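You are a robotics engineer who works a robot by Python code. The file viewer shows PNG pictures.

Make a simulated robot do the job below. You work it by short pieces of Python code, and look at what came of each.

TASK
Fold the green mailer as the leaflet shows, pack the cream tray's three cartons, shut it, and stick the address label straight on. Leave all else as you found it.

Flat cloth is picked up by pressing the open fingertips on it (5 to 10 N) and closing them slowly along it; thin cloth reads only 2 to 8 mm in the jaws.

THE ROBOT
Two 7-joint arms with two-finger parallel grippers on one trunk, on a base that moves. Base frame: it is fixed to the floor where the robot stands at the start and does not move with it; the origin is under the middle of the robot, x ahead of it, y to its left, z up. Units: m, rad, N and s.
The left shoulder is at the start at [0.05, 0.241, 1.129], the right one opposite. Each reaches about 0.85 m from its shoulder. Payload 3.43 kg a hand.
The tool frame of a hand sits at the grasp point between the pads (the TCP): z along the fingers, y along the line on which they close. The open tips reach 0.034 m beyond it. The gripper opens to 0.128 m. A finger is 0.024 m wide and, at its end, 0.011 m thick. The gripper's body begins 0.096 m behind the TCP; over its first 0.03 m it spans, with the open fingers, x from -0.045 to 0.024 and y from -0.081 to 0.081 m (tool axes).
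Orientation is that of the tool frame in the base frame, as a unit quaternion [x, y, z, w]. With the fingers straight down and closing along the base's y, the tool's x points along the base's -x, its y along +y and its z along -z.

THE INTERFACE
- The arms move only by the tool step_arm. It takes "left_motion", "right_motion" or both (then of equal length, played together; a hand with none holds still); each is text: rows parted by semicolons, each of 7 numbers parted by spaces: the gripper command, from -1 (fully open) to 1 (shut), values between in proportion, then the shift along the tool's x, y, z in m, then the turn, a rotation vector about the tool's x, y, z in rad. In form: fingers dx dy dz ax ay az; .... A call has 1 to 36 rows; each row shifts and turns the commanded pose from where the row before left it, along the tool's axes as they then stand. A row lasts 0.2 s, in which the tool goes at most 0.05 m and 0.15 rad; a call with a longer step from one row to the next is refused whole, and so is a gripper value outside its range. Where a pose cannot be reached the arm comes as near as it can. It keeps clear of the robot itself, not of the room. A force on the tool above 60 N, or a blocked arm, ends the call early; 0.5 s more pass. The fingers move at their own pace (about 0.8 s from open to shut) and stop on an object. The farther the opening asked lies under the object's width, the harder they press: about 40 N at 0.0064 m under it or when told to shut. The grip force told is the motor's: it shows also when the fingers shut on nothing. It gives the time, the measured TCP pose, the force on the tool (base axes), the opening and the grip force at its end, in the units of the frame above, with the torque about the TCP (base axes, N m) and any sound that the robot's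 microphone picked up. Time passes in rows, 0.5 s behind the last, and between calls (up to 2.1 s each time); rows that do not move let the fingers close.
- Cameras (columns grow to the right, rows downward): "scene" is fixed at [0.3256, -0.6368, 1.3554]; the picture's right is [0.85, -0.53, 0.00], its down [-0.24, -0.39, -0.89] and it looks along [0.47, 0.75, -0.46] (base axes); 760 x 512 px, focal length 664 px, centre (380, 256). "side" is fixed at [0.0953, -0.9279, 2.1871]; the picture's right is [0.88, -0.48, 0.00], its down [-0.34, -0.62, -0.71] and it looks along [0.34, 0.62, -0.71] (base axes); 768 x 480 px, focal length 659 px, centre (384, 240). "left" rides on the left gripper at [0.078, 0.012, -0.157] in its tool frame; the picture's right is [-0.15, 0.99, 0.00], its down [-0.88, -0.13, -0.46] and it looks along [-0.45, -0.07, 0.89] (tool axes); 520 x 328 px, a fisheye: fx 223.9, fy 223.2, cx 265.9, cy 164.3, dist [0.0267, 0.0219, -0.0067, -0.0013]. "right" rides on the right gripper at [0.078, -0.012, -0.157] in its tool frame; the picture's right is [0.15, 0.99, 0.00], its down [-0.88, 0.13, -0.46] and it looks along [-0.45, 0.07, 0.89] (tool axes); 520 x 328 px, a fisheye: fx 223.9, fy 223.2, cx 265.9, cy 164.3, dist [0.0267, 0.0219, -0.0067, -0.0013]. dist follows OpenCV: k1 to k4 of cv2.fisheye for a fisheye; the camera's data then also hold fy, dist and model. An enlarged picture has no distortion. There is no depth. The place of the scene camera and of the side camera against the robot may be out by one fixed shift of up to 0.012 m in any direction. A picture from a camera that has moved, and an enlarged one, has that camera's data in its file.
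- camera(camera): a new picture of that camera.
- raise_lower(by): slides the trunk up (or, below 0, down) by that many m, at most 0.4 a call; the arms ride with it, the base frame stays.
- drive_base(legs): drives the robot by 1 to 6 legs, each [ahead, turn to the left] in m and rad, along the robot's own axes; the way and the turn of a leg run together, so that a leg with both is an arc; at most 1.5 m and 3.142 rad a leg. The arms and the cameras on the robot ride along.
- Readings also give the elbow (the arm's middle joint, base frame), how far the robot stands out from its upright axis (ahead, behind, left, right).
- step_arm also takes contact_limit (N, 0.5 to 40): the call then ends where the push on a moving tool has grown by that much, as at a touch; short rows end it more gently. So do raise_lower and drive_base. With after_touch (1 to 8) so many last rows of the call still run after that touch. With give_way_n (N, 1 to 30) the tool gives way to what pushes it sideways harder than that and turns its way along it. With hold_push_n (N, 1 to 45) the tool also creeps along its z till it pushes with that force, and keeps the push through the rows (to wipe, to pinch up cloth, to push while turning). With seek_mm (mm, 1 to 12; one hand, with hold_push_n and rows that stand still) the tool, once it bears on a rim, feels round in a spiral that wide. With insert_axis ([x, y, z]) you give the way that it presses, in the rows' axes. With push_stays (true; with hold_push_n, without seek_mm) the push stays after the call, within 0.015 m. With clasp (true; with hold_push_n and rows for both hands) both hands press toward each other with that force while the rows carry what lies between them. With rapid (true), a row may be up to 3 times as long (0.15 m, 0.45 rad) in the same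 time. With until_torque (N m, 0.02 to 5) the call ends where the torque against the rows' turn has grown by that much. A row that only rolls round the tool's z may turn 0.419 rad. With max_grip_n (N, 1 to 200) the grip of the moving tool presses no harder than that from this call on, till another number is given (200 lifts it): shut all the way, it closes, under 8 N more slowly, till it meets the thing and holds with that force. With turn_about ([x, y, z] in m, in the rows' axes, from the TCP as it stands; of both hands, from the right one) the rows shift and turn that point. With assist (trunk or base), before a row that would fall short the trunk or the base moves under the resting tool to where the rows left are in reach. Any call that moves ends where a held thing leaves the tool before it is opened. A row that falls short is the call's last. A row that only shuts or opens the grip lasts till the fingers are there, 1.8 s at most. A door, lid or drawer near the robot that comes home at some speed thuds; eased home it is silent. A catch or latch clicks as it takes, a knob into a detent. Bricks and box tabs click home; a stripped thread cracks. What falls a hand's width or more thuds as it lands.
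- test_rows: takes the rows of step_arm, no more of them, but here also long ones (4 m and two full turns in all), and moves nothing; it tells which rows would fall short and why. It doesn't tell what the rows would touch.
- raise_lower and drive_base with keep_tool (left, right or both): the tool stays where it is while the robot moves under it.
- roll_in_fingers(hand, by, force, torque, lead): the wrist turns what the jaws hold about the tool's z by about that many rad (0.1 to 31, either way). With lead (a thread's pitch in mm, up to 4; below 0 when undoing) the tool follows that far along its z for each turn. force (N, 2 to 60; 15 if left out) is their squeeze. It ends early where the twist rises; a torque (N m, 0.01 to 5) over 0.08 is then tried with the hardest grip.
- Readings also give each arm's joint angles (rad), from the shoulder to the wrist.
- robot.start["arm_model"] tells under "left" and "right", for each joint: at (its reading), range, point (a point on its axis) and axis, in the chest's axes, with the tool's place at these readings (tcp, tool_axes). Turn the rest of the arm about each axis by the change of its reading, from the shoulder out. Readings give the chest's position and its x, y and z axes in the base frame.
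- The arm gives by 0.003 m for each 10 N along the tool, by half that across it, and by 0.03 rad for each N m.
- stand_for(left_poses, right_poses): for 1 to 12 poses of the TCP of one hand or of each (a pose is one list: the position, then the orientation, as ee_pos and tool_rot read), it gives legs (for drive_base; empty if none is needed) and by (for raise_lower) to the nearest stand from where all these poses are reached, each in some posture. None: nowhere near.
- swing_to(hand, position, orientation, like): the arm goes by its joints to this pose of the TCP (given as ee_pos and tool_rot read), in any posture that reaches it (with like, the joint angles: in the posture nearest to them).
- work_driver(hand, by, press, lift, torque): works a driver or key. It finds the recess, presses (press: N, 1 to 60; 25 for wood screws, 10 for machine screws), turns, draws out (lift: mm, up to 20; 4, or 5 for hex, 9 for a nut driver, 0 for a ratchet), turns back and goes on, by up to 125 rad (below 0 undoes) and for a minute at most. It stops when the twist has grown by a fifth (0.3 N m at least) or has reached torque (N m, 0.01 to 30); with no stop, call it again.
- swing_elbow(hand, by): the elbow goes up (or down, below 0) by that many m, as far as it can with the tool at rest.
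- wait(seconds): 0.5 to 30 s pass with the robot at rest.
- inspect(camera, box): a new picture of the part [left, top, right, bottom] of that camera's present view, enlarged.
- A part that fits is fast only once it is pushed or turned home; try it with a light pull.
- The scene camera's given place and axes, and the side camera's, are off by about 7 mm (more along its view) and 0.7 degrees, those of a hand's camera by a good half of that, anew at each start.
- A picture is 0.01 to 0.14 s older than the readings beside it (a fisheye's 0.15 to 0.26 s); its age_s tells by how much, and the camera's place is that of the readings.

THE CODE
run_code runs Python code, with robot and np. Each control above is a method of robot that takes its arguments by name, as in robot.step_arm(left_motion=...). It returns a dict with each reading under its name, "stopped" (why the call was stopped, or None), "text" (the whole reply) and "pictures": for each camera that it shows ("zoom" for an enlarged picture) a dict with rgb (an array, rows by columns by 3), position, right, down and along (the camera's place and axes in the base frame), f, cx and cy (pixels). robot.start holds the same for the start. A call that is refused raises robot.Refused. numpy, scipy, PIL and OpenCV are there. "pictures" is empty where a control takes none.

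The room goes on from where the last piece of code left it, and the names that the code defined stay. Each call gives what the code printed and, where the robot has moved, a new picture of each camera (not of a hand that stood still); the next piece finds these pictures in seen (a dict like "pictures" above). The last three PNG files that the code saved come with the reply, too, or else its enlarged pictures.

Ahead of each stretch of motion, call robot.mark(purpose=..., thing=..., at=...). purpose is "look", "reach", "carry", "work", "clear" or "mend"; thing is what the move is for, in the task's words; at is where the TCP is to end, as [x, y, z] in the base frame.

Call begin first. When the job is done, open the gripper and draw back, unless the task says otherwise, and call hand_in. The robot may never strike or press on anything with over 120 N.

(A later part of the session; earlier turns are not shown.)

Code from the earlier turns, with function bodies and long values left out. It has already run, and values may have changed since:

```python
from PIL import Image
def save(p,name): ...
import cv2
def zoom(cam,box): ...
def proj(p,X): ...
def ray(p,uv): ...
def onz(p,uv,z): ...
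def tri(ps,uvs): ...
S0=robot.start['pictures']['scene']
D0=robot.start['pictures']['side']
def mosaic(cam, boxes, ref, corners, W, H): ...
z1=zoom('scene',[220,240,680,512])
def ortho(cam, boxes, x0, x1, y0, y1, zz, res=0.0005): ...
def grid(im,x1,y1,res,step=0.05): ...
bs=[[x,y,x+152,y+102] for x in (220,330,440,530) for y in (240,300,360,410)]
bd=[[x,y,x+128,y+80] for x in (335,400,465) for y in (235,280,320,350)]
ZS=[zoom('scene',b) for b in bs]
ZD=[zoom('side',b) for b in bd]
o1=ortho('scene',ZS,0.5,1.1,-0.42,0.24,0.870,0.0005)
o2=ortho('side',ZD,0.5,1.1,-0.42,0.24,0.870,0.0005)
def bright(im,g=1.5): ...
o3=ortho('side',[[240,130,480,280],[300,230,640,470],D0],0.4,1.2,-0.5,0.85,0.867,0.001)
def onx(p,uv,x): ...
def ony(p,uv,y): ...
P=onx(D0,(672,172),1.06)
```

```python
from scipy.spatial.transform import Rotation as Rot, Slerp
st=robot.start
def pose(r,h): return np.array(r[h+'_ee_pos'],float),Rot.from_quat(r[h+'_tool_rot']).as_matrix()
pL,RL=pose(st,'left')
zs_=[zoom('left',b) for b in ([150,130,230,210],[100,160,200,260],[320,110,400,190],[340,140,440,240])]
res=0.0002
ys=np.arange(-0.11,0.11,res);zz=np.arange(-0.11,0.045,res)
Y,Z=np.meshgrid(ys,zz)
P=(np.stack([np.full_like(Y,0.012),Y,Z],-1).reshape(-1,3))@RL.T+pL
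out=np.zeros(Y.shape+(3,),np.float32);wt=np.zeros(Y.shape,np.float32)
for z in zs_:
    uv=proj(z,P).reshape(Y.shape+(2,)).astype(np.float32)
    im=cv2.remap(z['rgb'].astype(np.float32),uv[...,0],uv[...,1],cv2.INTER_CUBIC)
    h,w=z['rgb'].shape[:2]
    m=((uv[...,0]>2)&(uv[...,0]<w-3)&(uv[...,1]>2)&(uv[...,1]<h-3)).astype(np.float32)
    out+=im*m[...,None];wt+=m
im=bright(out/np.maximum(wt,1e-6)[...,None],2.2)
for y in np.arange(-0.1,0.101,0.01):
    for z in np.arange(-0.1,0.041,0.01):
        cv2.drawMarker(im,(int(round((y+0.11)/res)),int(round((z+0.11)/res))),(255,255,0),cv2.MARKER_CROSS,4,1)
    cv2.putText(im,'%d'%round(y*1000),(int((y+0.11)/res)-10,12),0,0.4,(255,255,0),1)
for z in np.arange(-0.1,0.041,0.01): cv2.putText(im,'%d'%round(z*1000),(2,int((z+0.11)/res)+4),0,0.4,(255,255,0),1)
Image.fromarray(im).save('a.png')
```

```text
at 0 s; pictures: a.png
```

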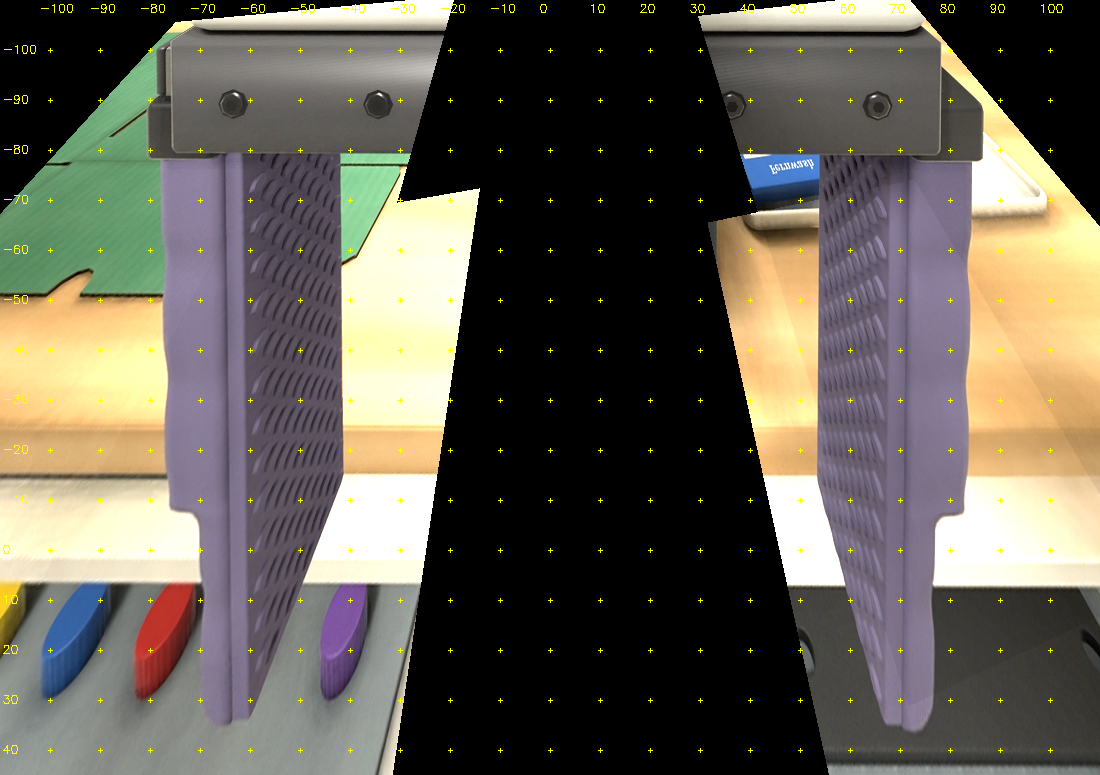

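```python
lib=r'''
import numpy as np, cv2
from PIL import Image
from scipy.spatial.transform import Rotation as Rot, Slerp
from scipy.optimize import least_squares
def rv(v): return Rot.from_rotvec(np.asarray(v,float)).as_matrix()
def Rx(a): return rv([np.radians(a),0,0])
def Ry(a): return rv([0,np.radians(a),0])
def Rz(a): return rv([0,0,np.radians(a)])
RD=np.diag([-1.,1,-1])
def A(*a): return np.array(a,float)
def fk(h,q,chest):
    m=AM[h];R=np.eye(3);t=np.zeros(3);pts=[];axs=[]
    for i in range(7):
        p=np.array(m['point'][i]);a=np.array(m['axis'][i]);a=a/np.linalg.norm(a)
        pts.append(R@p+t);axs.append(R@a)
        Ri=rv(a*(q[i]-m['at'][i]));t=R@(p-Ri@p)+t;R=R@Ri
    tcp=R@np.array(m['tcp'])+t;Rt=R@np.array(m['tool_axes']).T
    cp,cR=chest
    return cR@tcp+cp,cR@Rt,np.array(pts)@cR.T+cp,np.array(axs)@cR.T
def ik(h,p,R,q0,chest,it=60):
    q=np.array(q0,float);rg=np.array(AM[h]['range'])
    for k in range(it):
        t,Rt,P,Ax=fk(h,q,chest)
        e=np.r_[p-t,0.3*Rot.from_matrix(R@Rt.T).as_rotvec()]
        if np.linalg.norm(e)<2e-4: break
        J=np.r_[np.cross(Ax,t-P).T,0.3*Ax.T]
        w=np.ones(7)
        for _ in range(3):
            Jw=J*w;dq=w*(Jw.T@np.linalg.solve(Jw@Jw.T+1e-4*np.eye(6),e))
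            bad=((q+dq>rg[:,1]-0.02)&(dq>0))|((q+dq<rg[:,0]+0.02)&(dq<0))
            if not bad.any():break
            w[bad]*=0.05
        s=max(1,np.abs(dq).max()/0.25)
        q=np.clip(q+dq/s,rg[:,0]+0.01,rg[:,1]-0.01)
    return q,np.linalg.norm(e)
def chest_of(r): return np.array(r['chest position'],float),np.array(r['chest axes'],float).T
def hand_boxes(g):
    B=[]
    for s in (1,-1):
        B.append(('tip%+d'%s,A(0,s*(g/2+0.0055),0.013),A(0.012,0.0055,0.021)))
        B.append(('fin%+d'%s,A(0,s*(g/2+0.0085),-0.052),A(0.012,0.0085,0.044)))
    B.append(('body',A(-0.0105,0,-0.111),A(0.0345,0.081,0.015)))
    B.append(('body2',A(-0.005,0,-0.146),A(0.042,0.075,0.02)))
    B.append(('flange',A(0,0,-0.22),A(0.045,0.045,0.055)))
    B.append(('cam',A(0.088,0,-0.172),A(0.027,0.033,0.027)))
    return B
SG=np.array([[i,j,k] for i in(-1,1) for j in(-1,1) for k in(-1,1)],float)
ED=[(a,b) for a in range(8) for b in range(a) if np.abs(SG[a]-SG[b]).sum()==2]
def projc(p,X):
    X=np.atleast_2d(X)-p['position']
    x=X@p['right'];y=X@p['down'];z=X@p['along']
    if p.get('model')=='fisheye':
        r=np.hypot(x,y);th=np.arctan2(r,z);k=p['dist']
        td=th*(1+k[0]*th**2+k[1]*th**4+k[2]*th**6+k[3]*th**8)
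        return np.stack([p['cx']+p['f']*td*x/np.maximum(r,1e-9),p['cy']+p['fy']*td*y/np.maximum(r,1e-9)],-1)
    z=np.maximum(z,1e-3)
    return np.stack([p['cx']+p['f']*x/z,p['cy']+p['f']*y/z],-1)
def line3(im,p,a,b,col,sc=1):
    uv=(projc(p,np.linspace(a,b,8))+0.0)*sc+(sc-1)/2
    if np.abs(uv).max()<1e4: cv2.polylines(im,[np.round(uv*16).astype(np.int32)],False,col,1,cv2.LINE_AA,4)
def draw_hand(im,p,pos,R,g,col=(255,255,0),sc=1,only=None):
    for n,c,hs in hand_boxes(g):
        if only and not n.startswith(only): continue
        V=(c+SG*hs)@R.T+pos
        for a,b in ED: line3(im,p,V[a],V[b],col,sc)
'''
open('lib1.py','w').write(lib)
AM=robot.start['arm_model']
exec(lib)
ims=[]
for z in (zoom('side',[130,110,370,350]),S0):
    im=np.ascontiguousarray(z['rgb']).copy()
    for h in('left','right'):
        p,R=pose(st,h);draw_hand(im,z,p,R,0.128)
        t,Rt,P,Ax=fk(h,st[h+'_joint angles'],chest_of(st))
        for i in range(6): line3(im,z,P[i],P[i+1],(255,0,0))
    ims.append(im)
Image.fromarray(cv2.resize(ims[0],None,fx=1.7,fy=1.7)).save('a.png')
zr=zoom('right',[170,0,400,150])
for uv,zz_ in [((195,254),0.05),((310,274),0.05),((330,205),0.15),((118,355),0.05),((405,398),0.05)]: print(onz(zr,uv,zz_))
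zr=zoom('right',[230,0,430,70]);save(zr,'b.png')
```

```text
[ 0.17859166 -0.13475814  0.05      ]
[0.18032711 0.2227494  0.05      ]
[0.01676005 0.20741286 0.15      ]
[ 0.51239254 -0.35290171  0.05      ]
[0.51357529 0.66224238 0.05      ]
at 0 s; pictures: a.png, b.png
```

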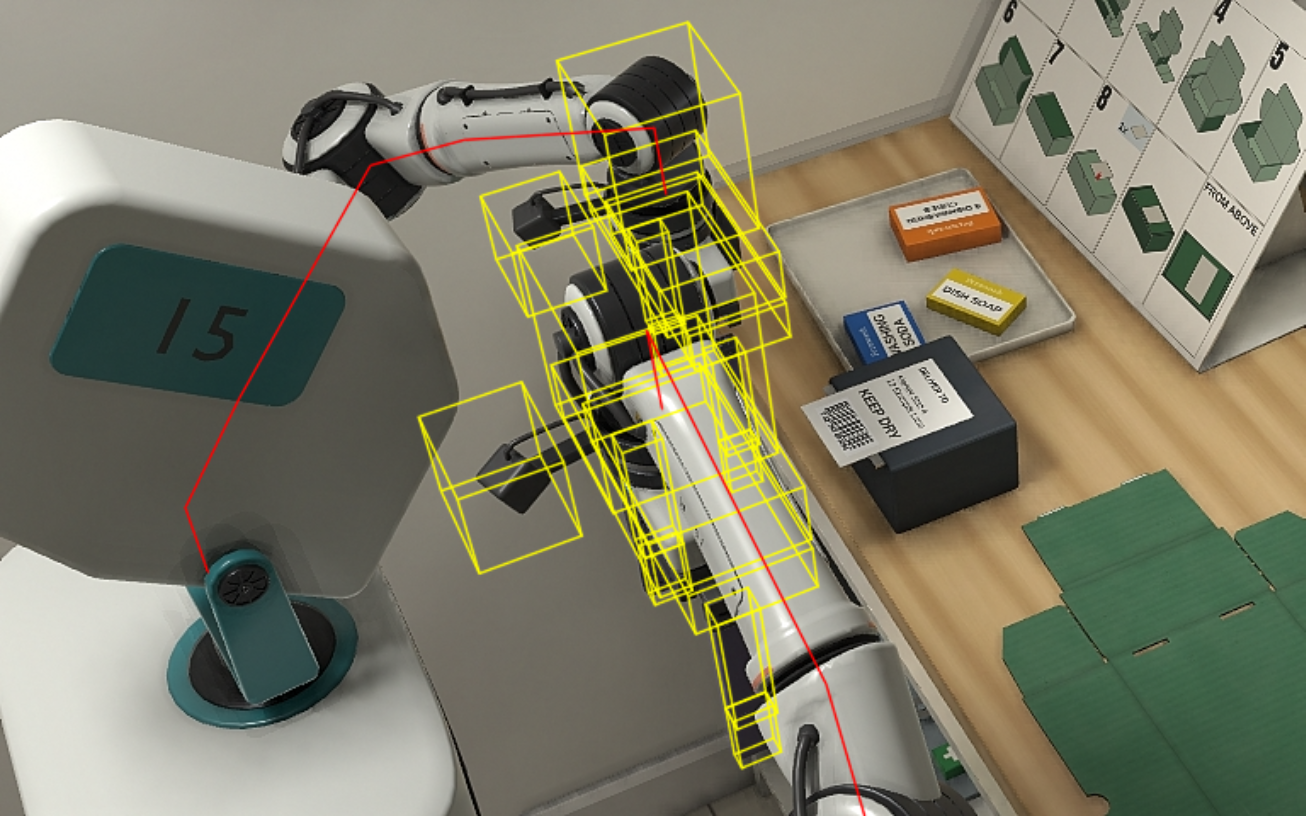

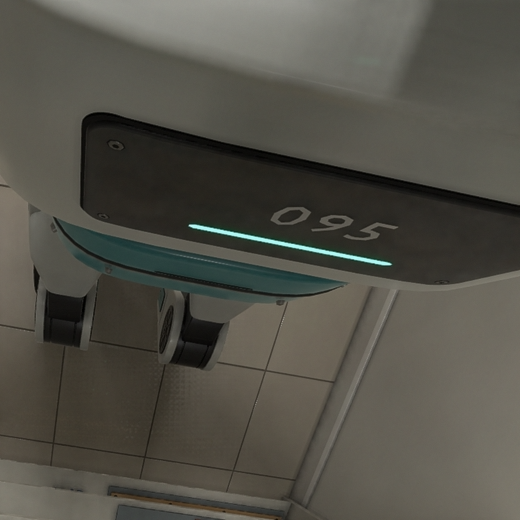

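```python
lib2=r'''
# blank model, mm, box frame: u back, v left, w up; origin mid-plane of base
DM=dict(bu=73.,bv=115.1,H=75.,Hb=74.5,wv=112.3,L=142.5,lv=104.,T=68.,tv=99.2,S=6.,I=72.6,tab=3.1)
def T4(R=np.eye(3),t=(0,0,0)):
    M=np.eye(4);M[:3,:3]=R;M[:3,3]=t;return M
def hinge(t,yaw,ang):
    # child frame: x outward from hinge, y along hinge, z inner normal
    return T4(Rz(yaw)@Ry(-ang),t)
ANG0=dict(F=0,B=0,eFL=0,eFR=0,eBL=0,eBR=0,lid=0,tuck=0,dL=0,dR=0,oL=0,oR=0,sL=0,sR=0,iL=0,iR=0)
def panels(an,D=None):
    D=D or DM;a=dict(ANG0);a.update(an);P={}
    def rect(l,h): return [(0,-h),(l,-h),(l,h),(0,h)]
    P['base']=(np.eye(4),[(-D['bu'],-D['bv']),(D['bu'],-D['bv']),(D['bu'],D['bv']),(-D['bu'],D['bv'])])
    F=hinge((-D['bu'],0,0),180,a['F']);B=hinge((D['bu'],0,0),0,a['B'])
    P['F']=(F,rect(D['H'],D['wv']));P['B']=(B,rect(D['Hb'],D['wv']))
    ear=[(0,3),(63,3),(68.2,8),(68.2,55),(43,69),(0,72)]
    for n,W,s in(('eFL',F,-1),('eFR',F,1),('eBL',B,1),('eBR',B,-1)):
        P[n]=(W@hinge((0,s*D['wv'],0),90*s,a[n]),[(x,-s*h) for x,h in ear])
    Lid=B@hinge((D['Hb'],0,0),0,a['lid']);P['lid']=(Lid,rect(D['L'],D['lv']))
    tv=D['tv'];T=D['T']
    P['tuck']=(Lid@hinge((D['L'],0,0),0,a['tuck']),[(0,-tv),(T-24,-tv),(T-7,-tv+7),(T,-tv+24),(T,tv-24),(T-7,tv-7),(T-24,tv),(0,tv)])
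    dust=[(0,2),(15,4.5),(30,12),(41,22),(56,43),(65,63),(65,112),(0,134.5)]
    for n,s in(('dL',1),('dR',-1)):
        P[n]=(Lid@hinge((0,s*D['lv'],0),90*s,a[n]),[(x,-s*h) for x,h in dust])
    for k,s in(('L',1),('R',-1)):
        O=hinge((0,s*D['bv'],0),90*s,a['o'+k]);P['o'+k]=(O,rect(D['H'],74))
        S=O@hinge((D['H'],0,0),0,a['s'+k]);P['s'+k]=(S,rect(D['S'],70))
        I=S@hinge((D['S'],0,0),0,a['i'+k]);l=D['I'];t=l+D['tab']
        P['i'+k]=(I,[(0,-70),(l,-67),(l,-53),(t,-51),(t,-26),(l,-24),(l,24),(t,26),(t,51),(l,53),(l,67),(0,70)])
    return P
def boxT(bp): return T4(Rz(bp[3]),bp[:3])
def ppt(bp,an,name,xyz,D=None):
    M=panels(an,D)[name][0];q=(M@np.r_[xyz,1.])[:3]/1000
    return Rz(bp[3])@q+np.array(bp[:3])
def ppoly(bp,an,zoff=0,D=None):
    out={}
    for n,(M,pl) in panels(an,D).items():
        Q=np.array([[x,y,zoff,1] for x,y in pl])@M.T
        out[n]=(Q[:,:3]/1000)@Rz(bp[3]).T+np.array(bp[:3])
    return out
def draw_box(im,p,bp,an,col=(255,60,60),sc=1,zoff=0,only=None):
    for n,Q in ppoly(bp,an,zoff).items():
        if only and n not in only: continue
        for i in range(len(Q)): line3(im,p,Q[i-1],Q[i],col,sc)
def psamples(bp,an,step=6.):
    out={}
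    for n,(M,pl) in panels(an).items():
        pl=np.array(pl,np.float32);pts=[]
        for i in range(len(pl)):
            k=int(np.linalg.norm(pl[i]-pl[i-1])/(step/2))+1
            pts+=list(np.linspace(pl[i-1],pl[i],k,endpoint=False))
        for x in np.arange(pl[:,0].min()+step/2,pl[:,0].max(),step):
            for y in np.arange(pl[:,1].min()+step/2,pl[:,1].max(),step):
                if cv2.pointPolygonTest(pl,(float(x),float(y)),False)>0: pts.append((x,y))
        pts=np.array(pts);Q=np.c_[pts,np.zeros(len(pts)),np.ones(len(pts))]@M.T
        out[n]=(Q[:,:3]/1000)@Rz(bp[3]).T+np.array(bp[:3])
    return out
def sdbox(P,c,hs):
    d=np.abs(P-c)-hs
    return np.linalg.norm(np.maximum(d,0),axis=1)+np.minimum(d.max(1),0)
def clear(pos,R,g,S,thr=0.012):
    # distances (mm) between hand parts and sampled panels
    res=[]
    for n,Q in S.items():
        Ql=(Q-pos)@R
        for m,c,hs in hand_boxes(g):
            d=sdbox(Ql,c,hs).min()-0.0015
            if d<thr: res.append((round(d*1000,1),m,n))
    return sorted(res)
def hand_pts(pos,R,g):
    out=[]
    G=np.array([[i,j,k] for i in np.linspace(-1,1,5) for j in np.linspace(-1,1,7) for k in np.linspace(-1,1,5) if max(abs(i),abs(j),abs(k))==1])
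    for m,c,hs in hand_boxes(g): out.append((c+G*hs)@R.T+pos)
    return np.vstack(out)
def hand_hand(a,b):
    Q=(hand_pts(*a)-b[0])@b[1]
    return min((round(sdbox(Q,c,hs).min()*1000),m) for m,c,hs in hand_boxes(b[2]))
def gcmd(g): return float(np.clip(1-2*g/0.128,-1,1))
def tcp_at(P,R,loc): return np.asarray(P,float)-R@np.asarray(loc,float)
def rows_from(p0,R0,W):
    rows=[];p=np.array(p0,float);R=np.array(R0)
    for q,Q,g in W:
        d=R.T@(q-p);a=Rot.from_matrix(R.T@Q).as_rotvec()
        rows.append('%.4f %.6f %.6f %.6f %.6f %.6f %.6f'%(gcmd(g),*d,*a));p=np.array(q,float);R=Q
    return '; '.join(rows)
def spline(keys,n=None,v=0.035,w=0.12,ease=True):
    # keys: (pos,R,g); smooth path through them; returns waypoints without the first
    from scipy.interpolate import PchipInterpolator
    P=np.array([k[0] for k in keys]);Rs=Rot.from_matrix(np.array([k[1] for k in keys]));G=np.array([k[2] for k in keys])
    seg=[max(np.linalg.norm(P[i+1]-P[i])/v,(Rs[i].inv()*Rs[i+1]).magnitude()/w,1e-3) for i in range(len(keys)-1)]
    s=np.r_[0,np.cumsum(seg)];f=PchipInterpolator(s,P);sl=Slerp(s,Rs)
    N=n or max(2,int(np.ceil(s[-1]*(1.2 if ease else 1))))
    while True:
        t=np.arange(1,N+1)/N
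        if ease:
            tt=(np.arange(N)+0.5)/N;vel=np.minimum(1,np.minimum(tt,1-tt)/0.17+0.1);t=np.cumsum(vel)/vel.sum()
        t=np.clip(t*s[-1],0,s[-1])
        W=[(f(x),sl(x).as_matrix(),float(np.interp(x,s,G))) for x in t]
        PP=np.array([P[0]]+[x[0] for x in W]);RR=Rot.from_matrix(np.array([keys[0][1]]+[x[1] for x in W]))
        ok=np.linalg.norm(np.diff(PP,axis=0),axis=1).max()<0.0495 and (RR[:-1].inv()*RR[1:]).magnitude().max()<0.149
        if ok or n: return W
        N+=1
'''
open('lib2.py','w').write(lib2);exec(lib2)
BP=[0.690,-0.0865,0.8685,0.3]
a=np.ascontiguousarray(z1['rgb']).copy();draw_box(a,z1,BP,{},zoff=1.5);Image.fromarray(a).save('a.png')
zl=zoom('left',[110,-0+0,270,80]);save(zl,'b.png')
zr=zoom('right',[220,0,380,80]);save(zr,'c.png')
for drive in(0.18,0.21,0.24):
    ch=(A(drive,0,1.128),np.eye(3));out=[]
    for name,h,tip,R in [('frontlift','right',A(0.53,-0.17,0.867),RD),('hold','left',A(0.705,-0.05,0.87),RD),('holdlean','left',A(0.705,-0.05,0.87),Ry(-35)@RD),
        ('dust0','right',A(0.915,-0.195,0.867),RD),('dust15','right',A(0.915,-0.195,0.867),Ry(-15)@RD),('dust25','right',A(0.915,-0.195,0.867),Ry(-25)@RD),
        ('sideR','right',A(0.69,-0.30,0.867),RD),('earBR','right',A(0.78,-0.24,0.90),Rx(50)@RD),('earBL','left',A(0.78,0.065,0.90),Rx(-50)@RD),('carton','left',A(0.73,0.54,0.875),RD)]:
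        q,e=ik(h,tcp_at(tip,R,(0,0,0.034)),R,st[h+'_joint angles'],ch,200);out.append('%s %.3f'%(name,e))
        if drive==0.21: print(name,q.round(2),fk(h,q,ch)[2][3].round(2))
    print(drive,out)
```

```text
0.18 ['frontlift 0.000', 'hold 0.000', 'holdlean 0.000', 'dust0 0.059', 'dust15 0.004', 'dust25 0.000', 'sideR 0.000', 'earBR 0.022', 'earBL 0.000', 'carton 0.000']
frontlift [ 1.55  0.87 -1.51  2.32 -1.55  1.61 -1.69] [ 0.47 -0.47  1.12]
hold [ 1.55 -0.01 -1.5   1.16  1.53 -1.63  1.17] [0.57 0.22 1.12]
holdlean [ 1.56  0.09 -1.68  1.79  0.93 -1.56  1.74] [0.57 0.25 1.12]
dust0 [ 1.58  0.01 -1.57  0.16 -1.58  1.51 -2.98] [ 0.57 -0.22  1.13]
dust15 [ 1.53  0.26 -1.46  0.7  -1.78  1.37 -2.7 ] [ 0.56 -0.3   1.12]
dust25 [ 1.5   0.45 -1.48  1.09 -1.93  1.24 -2.46] [ 0.55 -0.36  1.11]
sideR [ 1.47  0.96 -1.41  1.69 -1.62  1.66 -2.41] [ 0.45 -0.48  1.11]
earBR [ 1.02  0.63 -0.46  0.94 -1.5   1.78 -2.97] [ 0.49 -0.42  1.01]
earBL [ 1.23  0.61 -1.14  1.22  2.01 -1.25  0.44] [0.51 0.4  1.05]
carton [ 1.5   1.04 -1.37  0.98  1.46 -1.66 -0.07] [0.43 0.5  1.12]
0.21 ['frontlift 0.000', 'hold 0.000', 'holdlean 0.000', 'dust0 0.036', 'dust15 0.000', 'dust25 0.000', 'sideR 0.000', 'earBR 0.000', 'earBL 0.000', 'carton 0.000']
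0.24 ['frontlift 0.000', 'hold 0.000', 'holdlean 0.000', 'dust0 0.012', 'dust15 0.000', 'dust25 0.000', 'sideR 0.000', 'earBR 0.000', 'earBL 0.000', 'carton 0.000']
at 0 s; pictures: a.png, b.png, c.png
```

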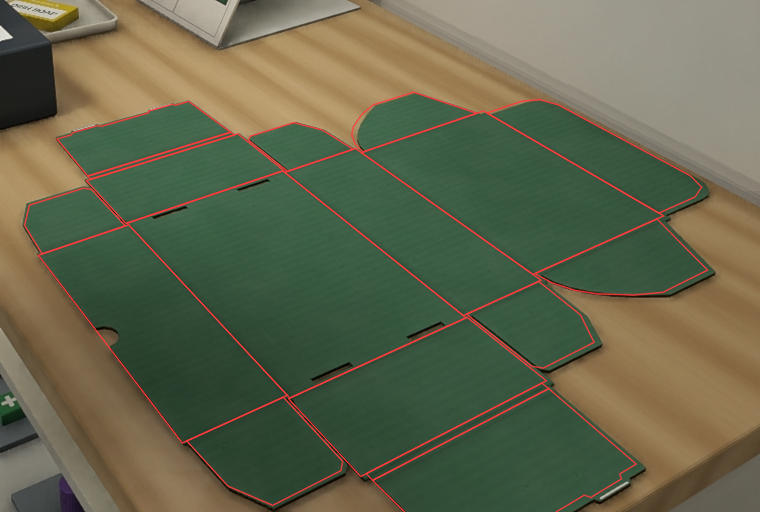

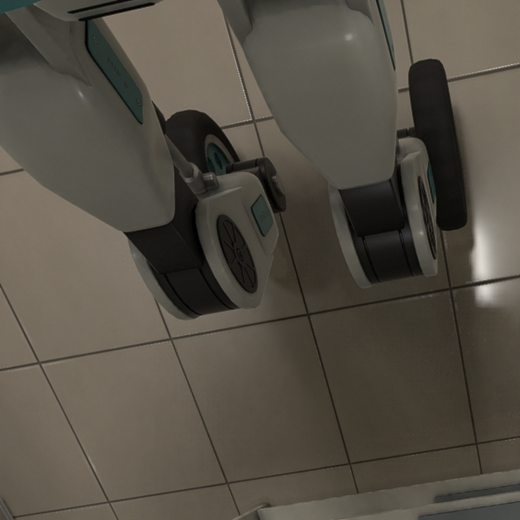

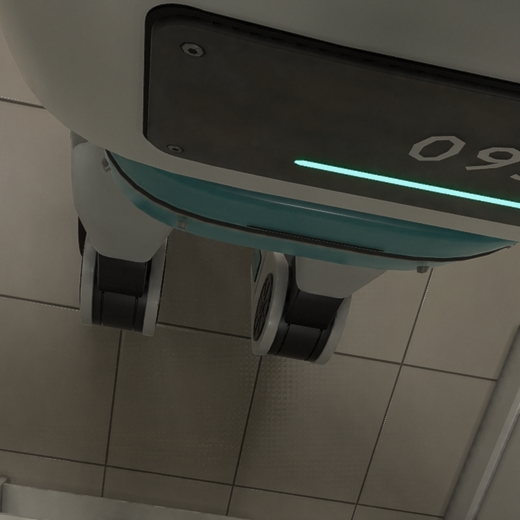

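```python
print(tri([zl,zr],[(215,312),(120,328)]))
print(tri([zl,zr],[(392,283),(292,359)]))
print(robot.stand_for(right_poses=[[0.915,-0.195,0.90,0,1,0,0]])['text'])
a=zoom('side',[260,300,480,480]);save(a,'a.png')
```

```text
(array([ 0.18660872, -0.12671868,  0.40459128]), [np.float64(0.0049648029111894485), np.float64(0.004964802911189495)])
(array([0.19125284, 0.12842709, 0.42521407]), [np.float64(0.006504568487301397), np.float64(0.006504568487301376)])
legs: [[0.0, -0.464], [0.1677, 0.0], [0.0, 1.511]]
by: 0.0
at 0 s; pictures: scene, side, a.png
```

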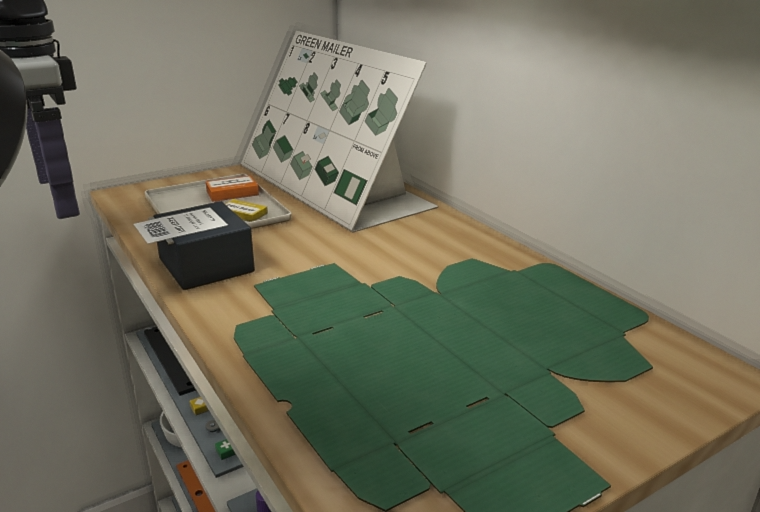

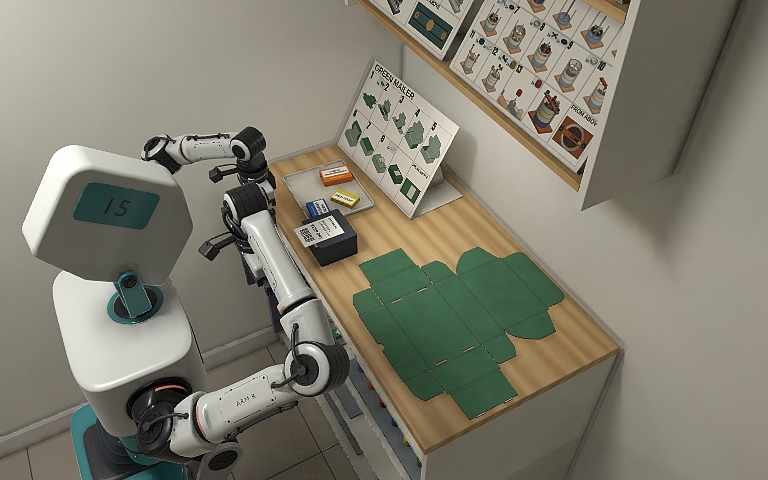

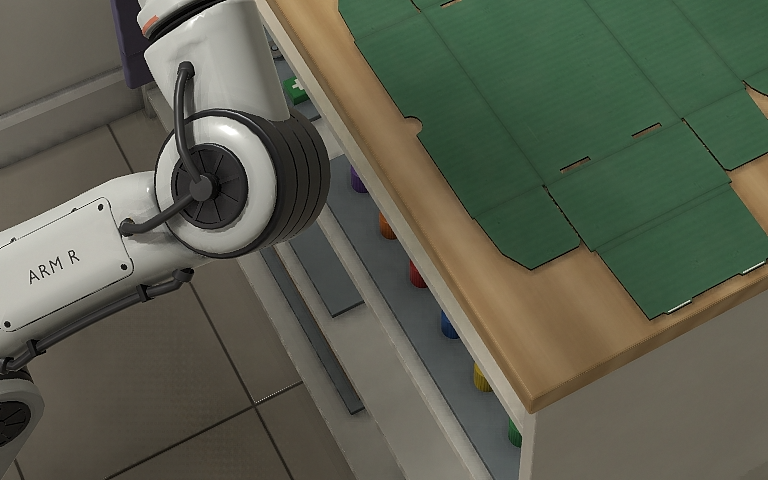

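```python
LOG=[]
def rep(r,hs=('left','right')):
    global last
    last=r;LOG.append({k:v for k,v in r.items() if k!='pictures'})
    print('t',r['time_s'],'stopped:',r['stopped'])
    for h in hs:
        p,R=pose(r,h)
        print(' ',h,'pos',p.round(4),'z',R[:,2].round(3),'x',R[:,0].round(3),'F',r[h+'_force'],'M',r[h+'_wrist_torque'],'gap',r[h+'_finger_gap'],'gf',r[h+'_grasp_force'],'q',np.round(r[h+'_joint angles'],2))
    known=('time_s','left_','right_','trunk travel','robot x','stands out','chest ')
    for l in r['text'].split('\n'):
        if not l.startswith(known): print('  >',l)
    print('  chest',r['chest position'],r['robot x, y, heading'])
    return r
np.set_printoptions(suppress=True,linewidth=200)
robot.mark(purpose="reach",thing="green mailer",at=[0.705,-0.0465,0.904])
r=rep(robot.drive_base(legs=[[0.23,0.0]]))
print(r['text'])
```

```text
t 6.3 stopped: stopped in leg 1: the robot was blocked (the scanner: something stands in the base's way); the commanded pose is now the measured one
  left pos [0.6232 0.2494 1.0652] z [ 0.  0. -1.] x [-1.     0.002  0.   ] F [-0.1, -0.1, 0.2] M [-0.01, 0.02, 0.01] gap 0.1278 gf 0.1 q [ 1.77  0.92 -1.24  1.88  1.85 -1.99  1.04]
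  right pos [ 0.5138 -0.0801  1.1957] z [ 0.  0. -1.] x [-1.     0.002  0.   ] F [0.1, -1.1, 0.0] M [0.01, -0.01, -0.01] gap 0.1281 gf 0.1 q [ 2.14  0.4  -1.17  1.75 -0.88  2.01 -1.52]
  > stops so far: 1
  > stopped in leg 1: the robot was blocked (the scanner: something stands in the base's way); the commanded pose is now the measured one
  chest [0.2188, -0.0007, 1.1289] [0.2216, 0.0049, 0.003]
time_s: 6.3
left_ee_pos: [0.6232, 0.2494, 1.0652]
left_tool_rot: [0.001, 1.0, 0.0, 0.0]
left_force: [-0.1, -0.1, 0.2]
left_wrist_torque: [-0.01, 0.02, 0.01]
left_finger_gap: 0.1278
left_grasp_force: 0.1
left_joint angles: [1.768, 0.92, -1.244, 1.88, 1.852, -1.986, 1.04]
left_elbow: [0.4685, 0.475, 1.175]
right_ee_pos: [0.5138, -0.0801, 1.1957]
right_tool_rot: [0.001, 1.0, 0.0, 0.0]
right_force: [0.1, -1.1, 0.0]
right_wrist_torque: [0.01, -0.01, -0.01]
right_finger_gap: 0.1281
right_grasp_force: 0.1
right_joint angles: [2.136, 0.403, -1.169, 1.752, -0.876, 2.011, -1.52]
right_elbow: [0.509, -0.3448, 1.2887]
trunk travel left (down, up): [-0.3, 0.101]
robot x, y, heading: [0.2216, 0.0049, 0.003]
stands out: [0.449, 0.28, 0.545, 0.411]
chest position: [0.2188, -0.0007, 1.1289]
chest axes: [[1.0, -0.003, 0.0], [0.003, 1.0, 0.0], [0.0, 0.0, 1.0]]
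stops so far: 1
stopped in leg 1: the robot was blocked (the scanner: something stands in the base's way); the commanded pose is now the measured one
at 6 s; pictures: scene, right, left, side
```

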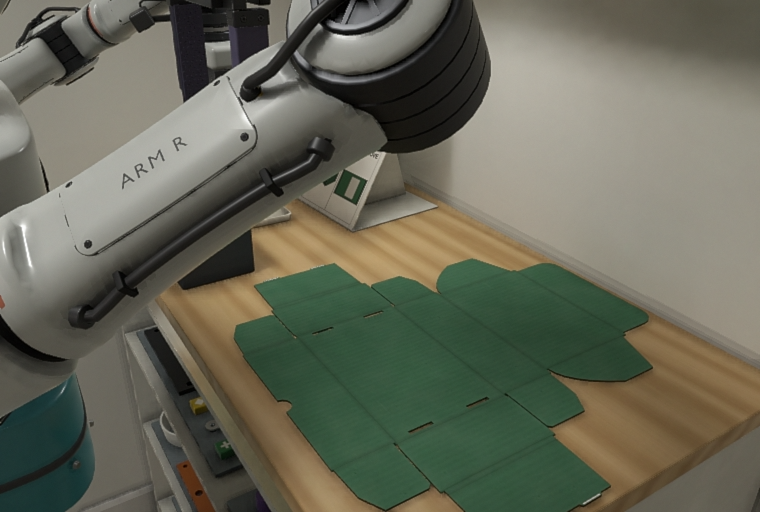

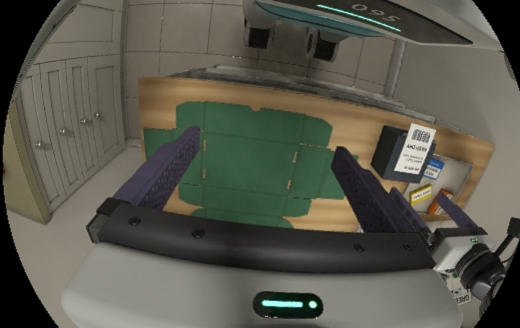

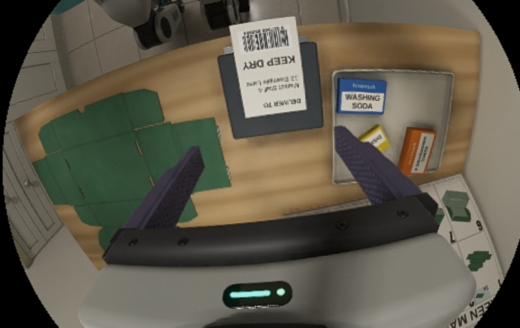

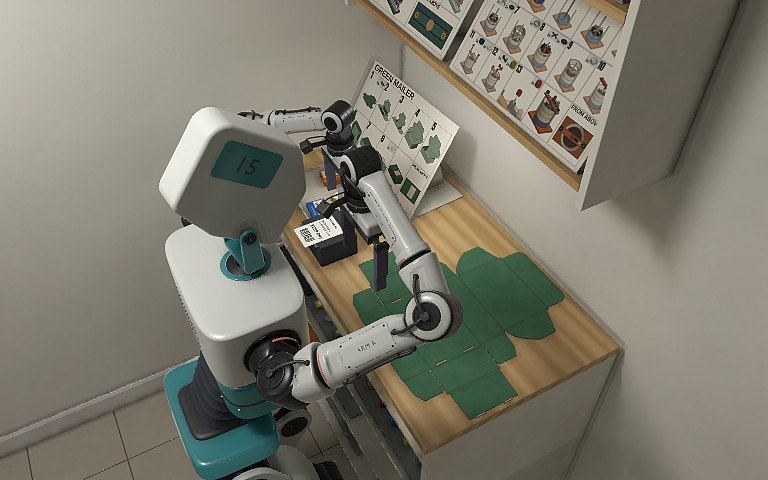

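```python
def Z(cam,box):
    z=dict(zoom(cam,box));z['cam']=cam
    if cam in('left','right'): z['tool']=pose(last,cam)
    return z
def tag(z,cam,r=None):
    z=dict(z);z['cam']=cam
    if cam in('left','right'): z['tool']=pose(r or last,cam)
    return z
ZR1=[Z('right',b) for b in ([130,90,230,190],[200,90,300,190],[260,100,360,200],[190,140,290,240])]
ZL1=[Z('left',b) for b in ([20,80,140,200],[120,90,240,210])]
PR1=[Z('left',[205,5,340,145]),Z('left',[320,55,460,195]),Z('right',[365,115,465,225])]
Image.fromarray(np.hstack([z['rgb'] for z in PR1])).save('a.png')
Image.fromarray(np.hstack([z['rgb'] for z in ZR1[:3]])).save('b.png')
Image.fromarray(np.hstack([z['rgb'] for z in ZL1])).save('c.png')
```

```text
at 6 s; pictures: a.png, b.png, c.png
```

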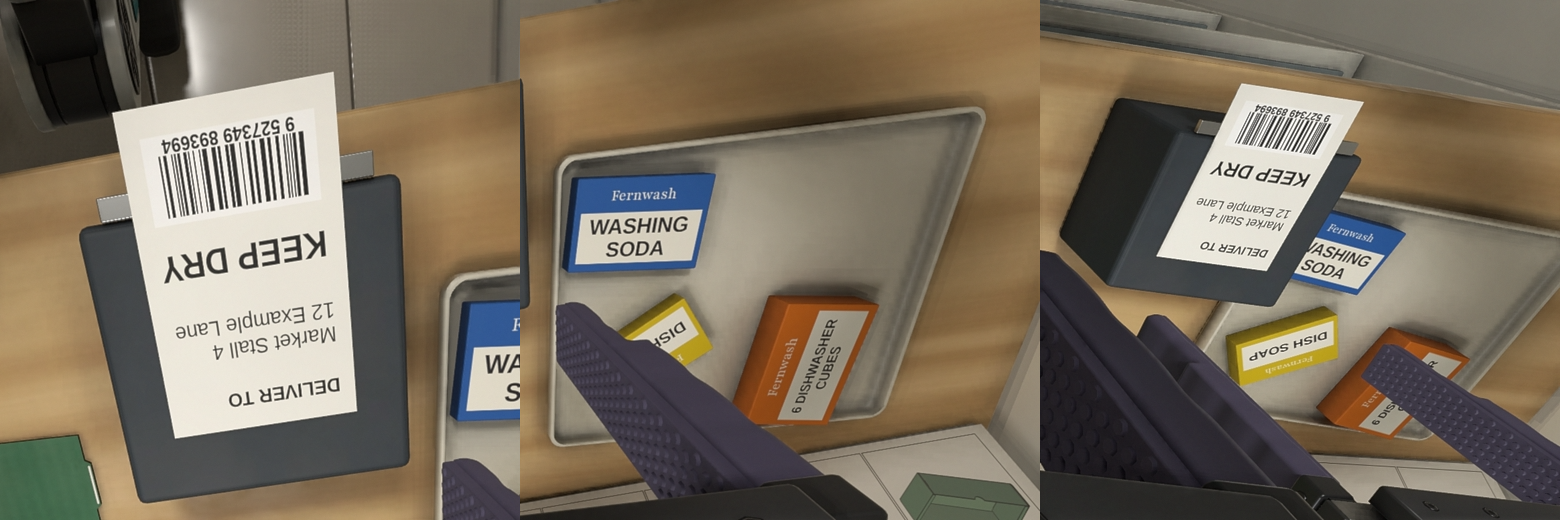

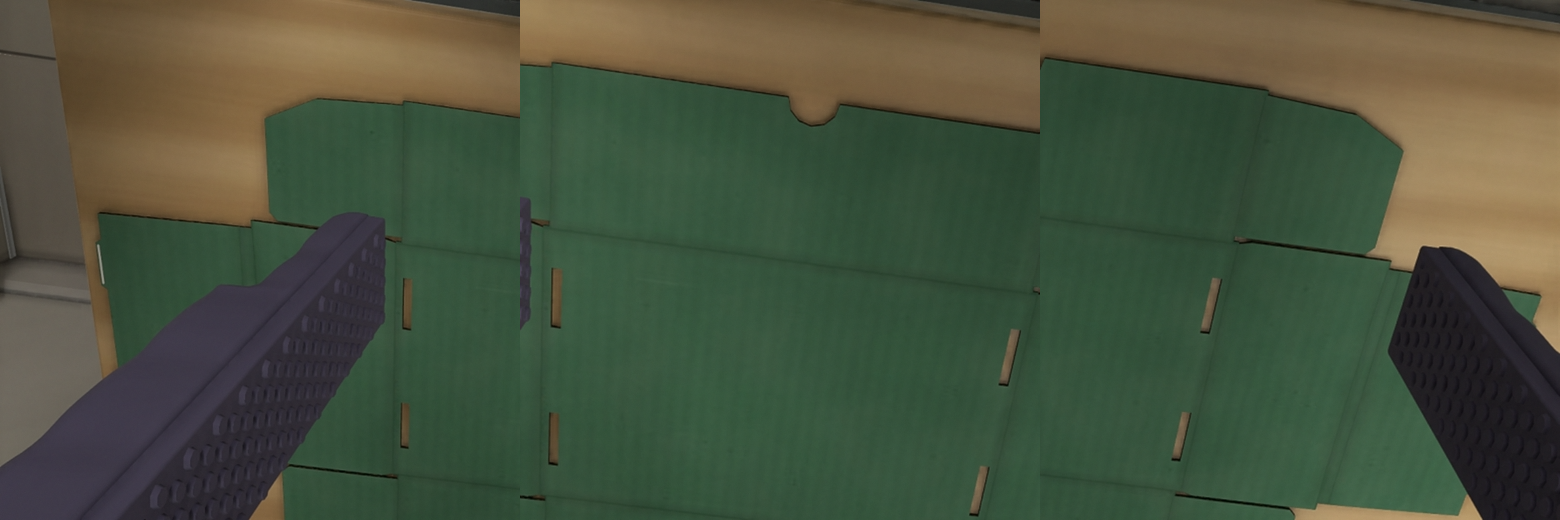

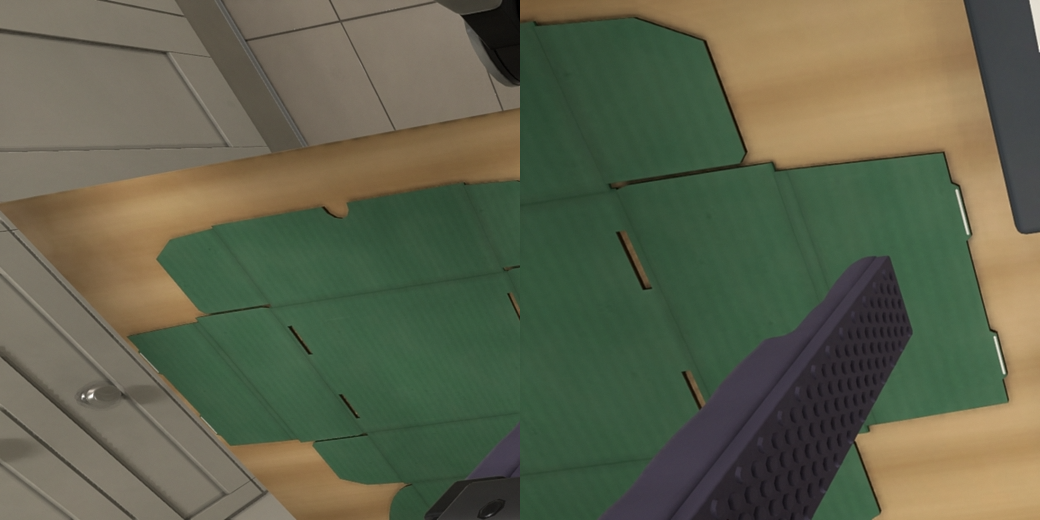

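```python
GAP={'left':0.128,'right':0.128}
def cur(h): 
    p,R=pose(last,h);return (p,R,GAP[h])
def both(KL,KR,**kw):
    nl=len(spline(KL,**kw));nr=len(spline(KR,**kw));n=max(nl,nr)
    return spline(KL,n=n,**kw),spline(KR,n=n,**kw)
def args(WL=None,WR=None,L0=None,R0=None):
    a={}
    if WL is not None: s=L0 or cur('left');a['left_motion']=rows_from(s[0],s[1],WL)
    if WR is not None: s=R0 or cur('right');a['right_motion']=rows_from(s[0],s[1],WR)
    return a
def test(WL=None,WR=None,L0=None,R0=None):
    r=robot.test_rows(**args(WL,WR,L0,R0));print('TEST:',r['text']);return r
CMD={}
def go(WL=None,WR=None,L0=None,R0=None,**kw):
    r=robot.step_arm(**args(WL,WR,L0,R0),**kw)
    if WL is not None: GAP['left']=WL[-1][2];CMD['left']=WL[-1]
    if WR is not None: GAP['right']=WR[-1][2];CMD['right']=WR[-1]
    rep(r)
    for h,W in(('left',WL),('right',WR)):
        if W is not None:
            p,R=pose(r,h);print('  err',h,((p-W[-1][0])*1000).round(1),np.degrees(Rot.from_matrix(R@W[-1][1].T).as_rotvec()).round(2))
    return r
KL=[cur('left'),(A(0.68,0.08,1.03),RD,0.105),(A(0.705,-0.0465,0.920),RD,0.099)]
KR=[cur('right'),(A(0.52,-0.165,1.03),RD,0.03),(A(0.52,-0.1765,0.918),RD,0.003)]
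WL,WR=both(KL,KR);print(len(WL),min(hand_hand(a,b) for a,b in zip(WL,WR)))
test(WL,WR)
```

```text
13 (32, 'body2')
TEST: every row is in reach
at 6 s; pictures: scene, side
```

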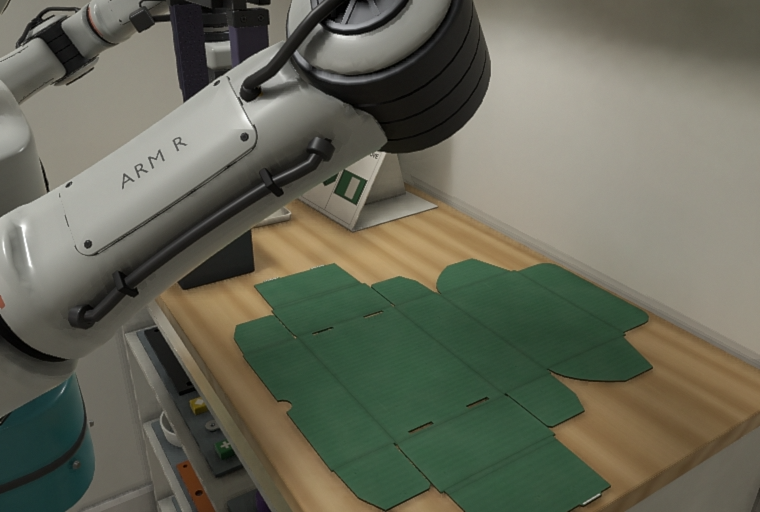

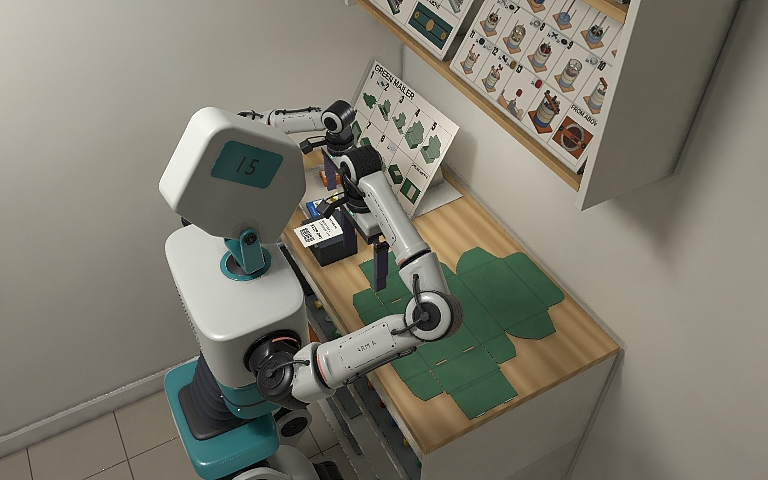

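```python
robot.mark(purpose="reach",thing="green mailer",at=[0.705,-0.0465,0.904])
go(WL,WR);
```

```text
t 9.9 stopped: None
  left pos [ 0.7051 -0.0441  0.9198] z [ 0.002 -0.002 -1.   ] x [-1.    -0.    -0.002] F [0.1, -0.2, 0.8] M [-0.01, 0.03, 0.01] gap 0.0989 gf 0.0 q [ 1.66  0.03 -1.62  1.24  1.67 -1.55  1.21]
  right pos [ 0.5195 -0.1762  0.9172] z [ 0.002  0.    -1.   ] x [-1.     0.    -0.002] F [0.7, 0.2, -0.2] M [0.0, 0.04, -0.01] gap 0.0033 gf 0.0 q [ 1.77  0.9  -1.68  2.4  -1.46  1.51 -1.66]
  > left joints allow a turn about the tool's z of: [4.189, -1.745]
  > right joints allow a turn about the tool's z of: [4.712, -1.222]
  > stops so far: 1
  chest [0.2198, -0.0004, 1.1316] [0.2216, 0.0049, 0.003]
  err left [ 0.1  2.4 -0.2] [-0.11 -0.11  0.  ]
  err right [-0.5  0.3 -0.8] [ 0.   -0.11  0.  ]
at 10 s; pictures: scene, right, left, side
```

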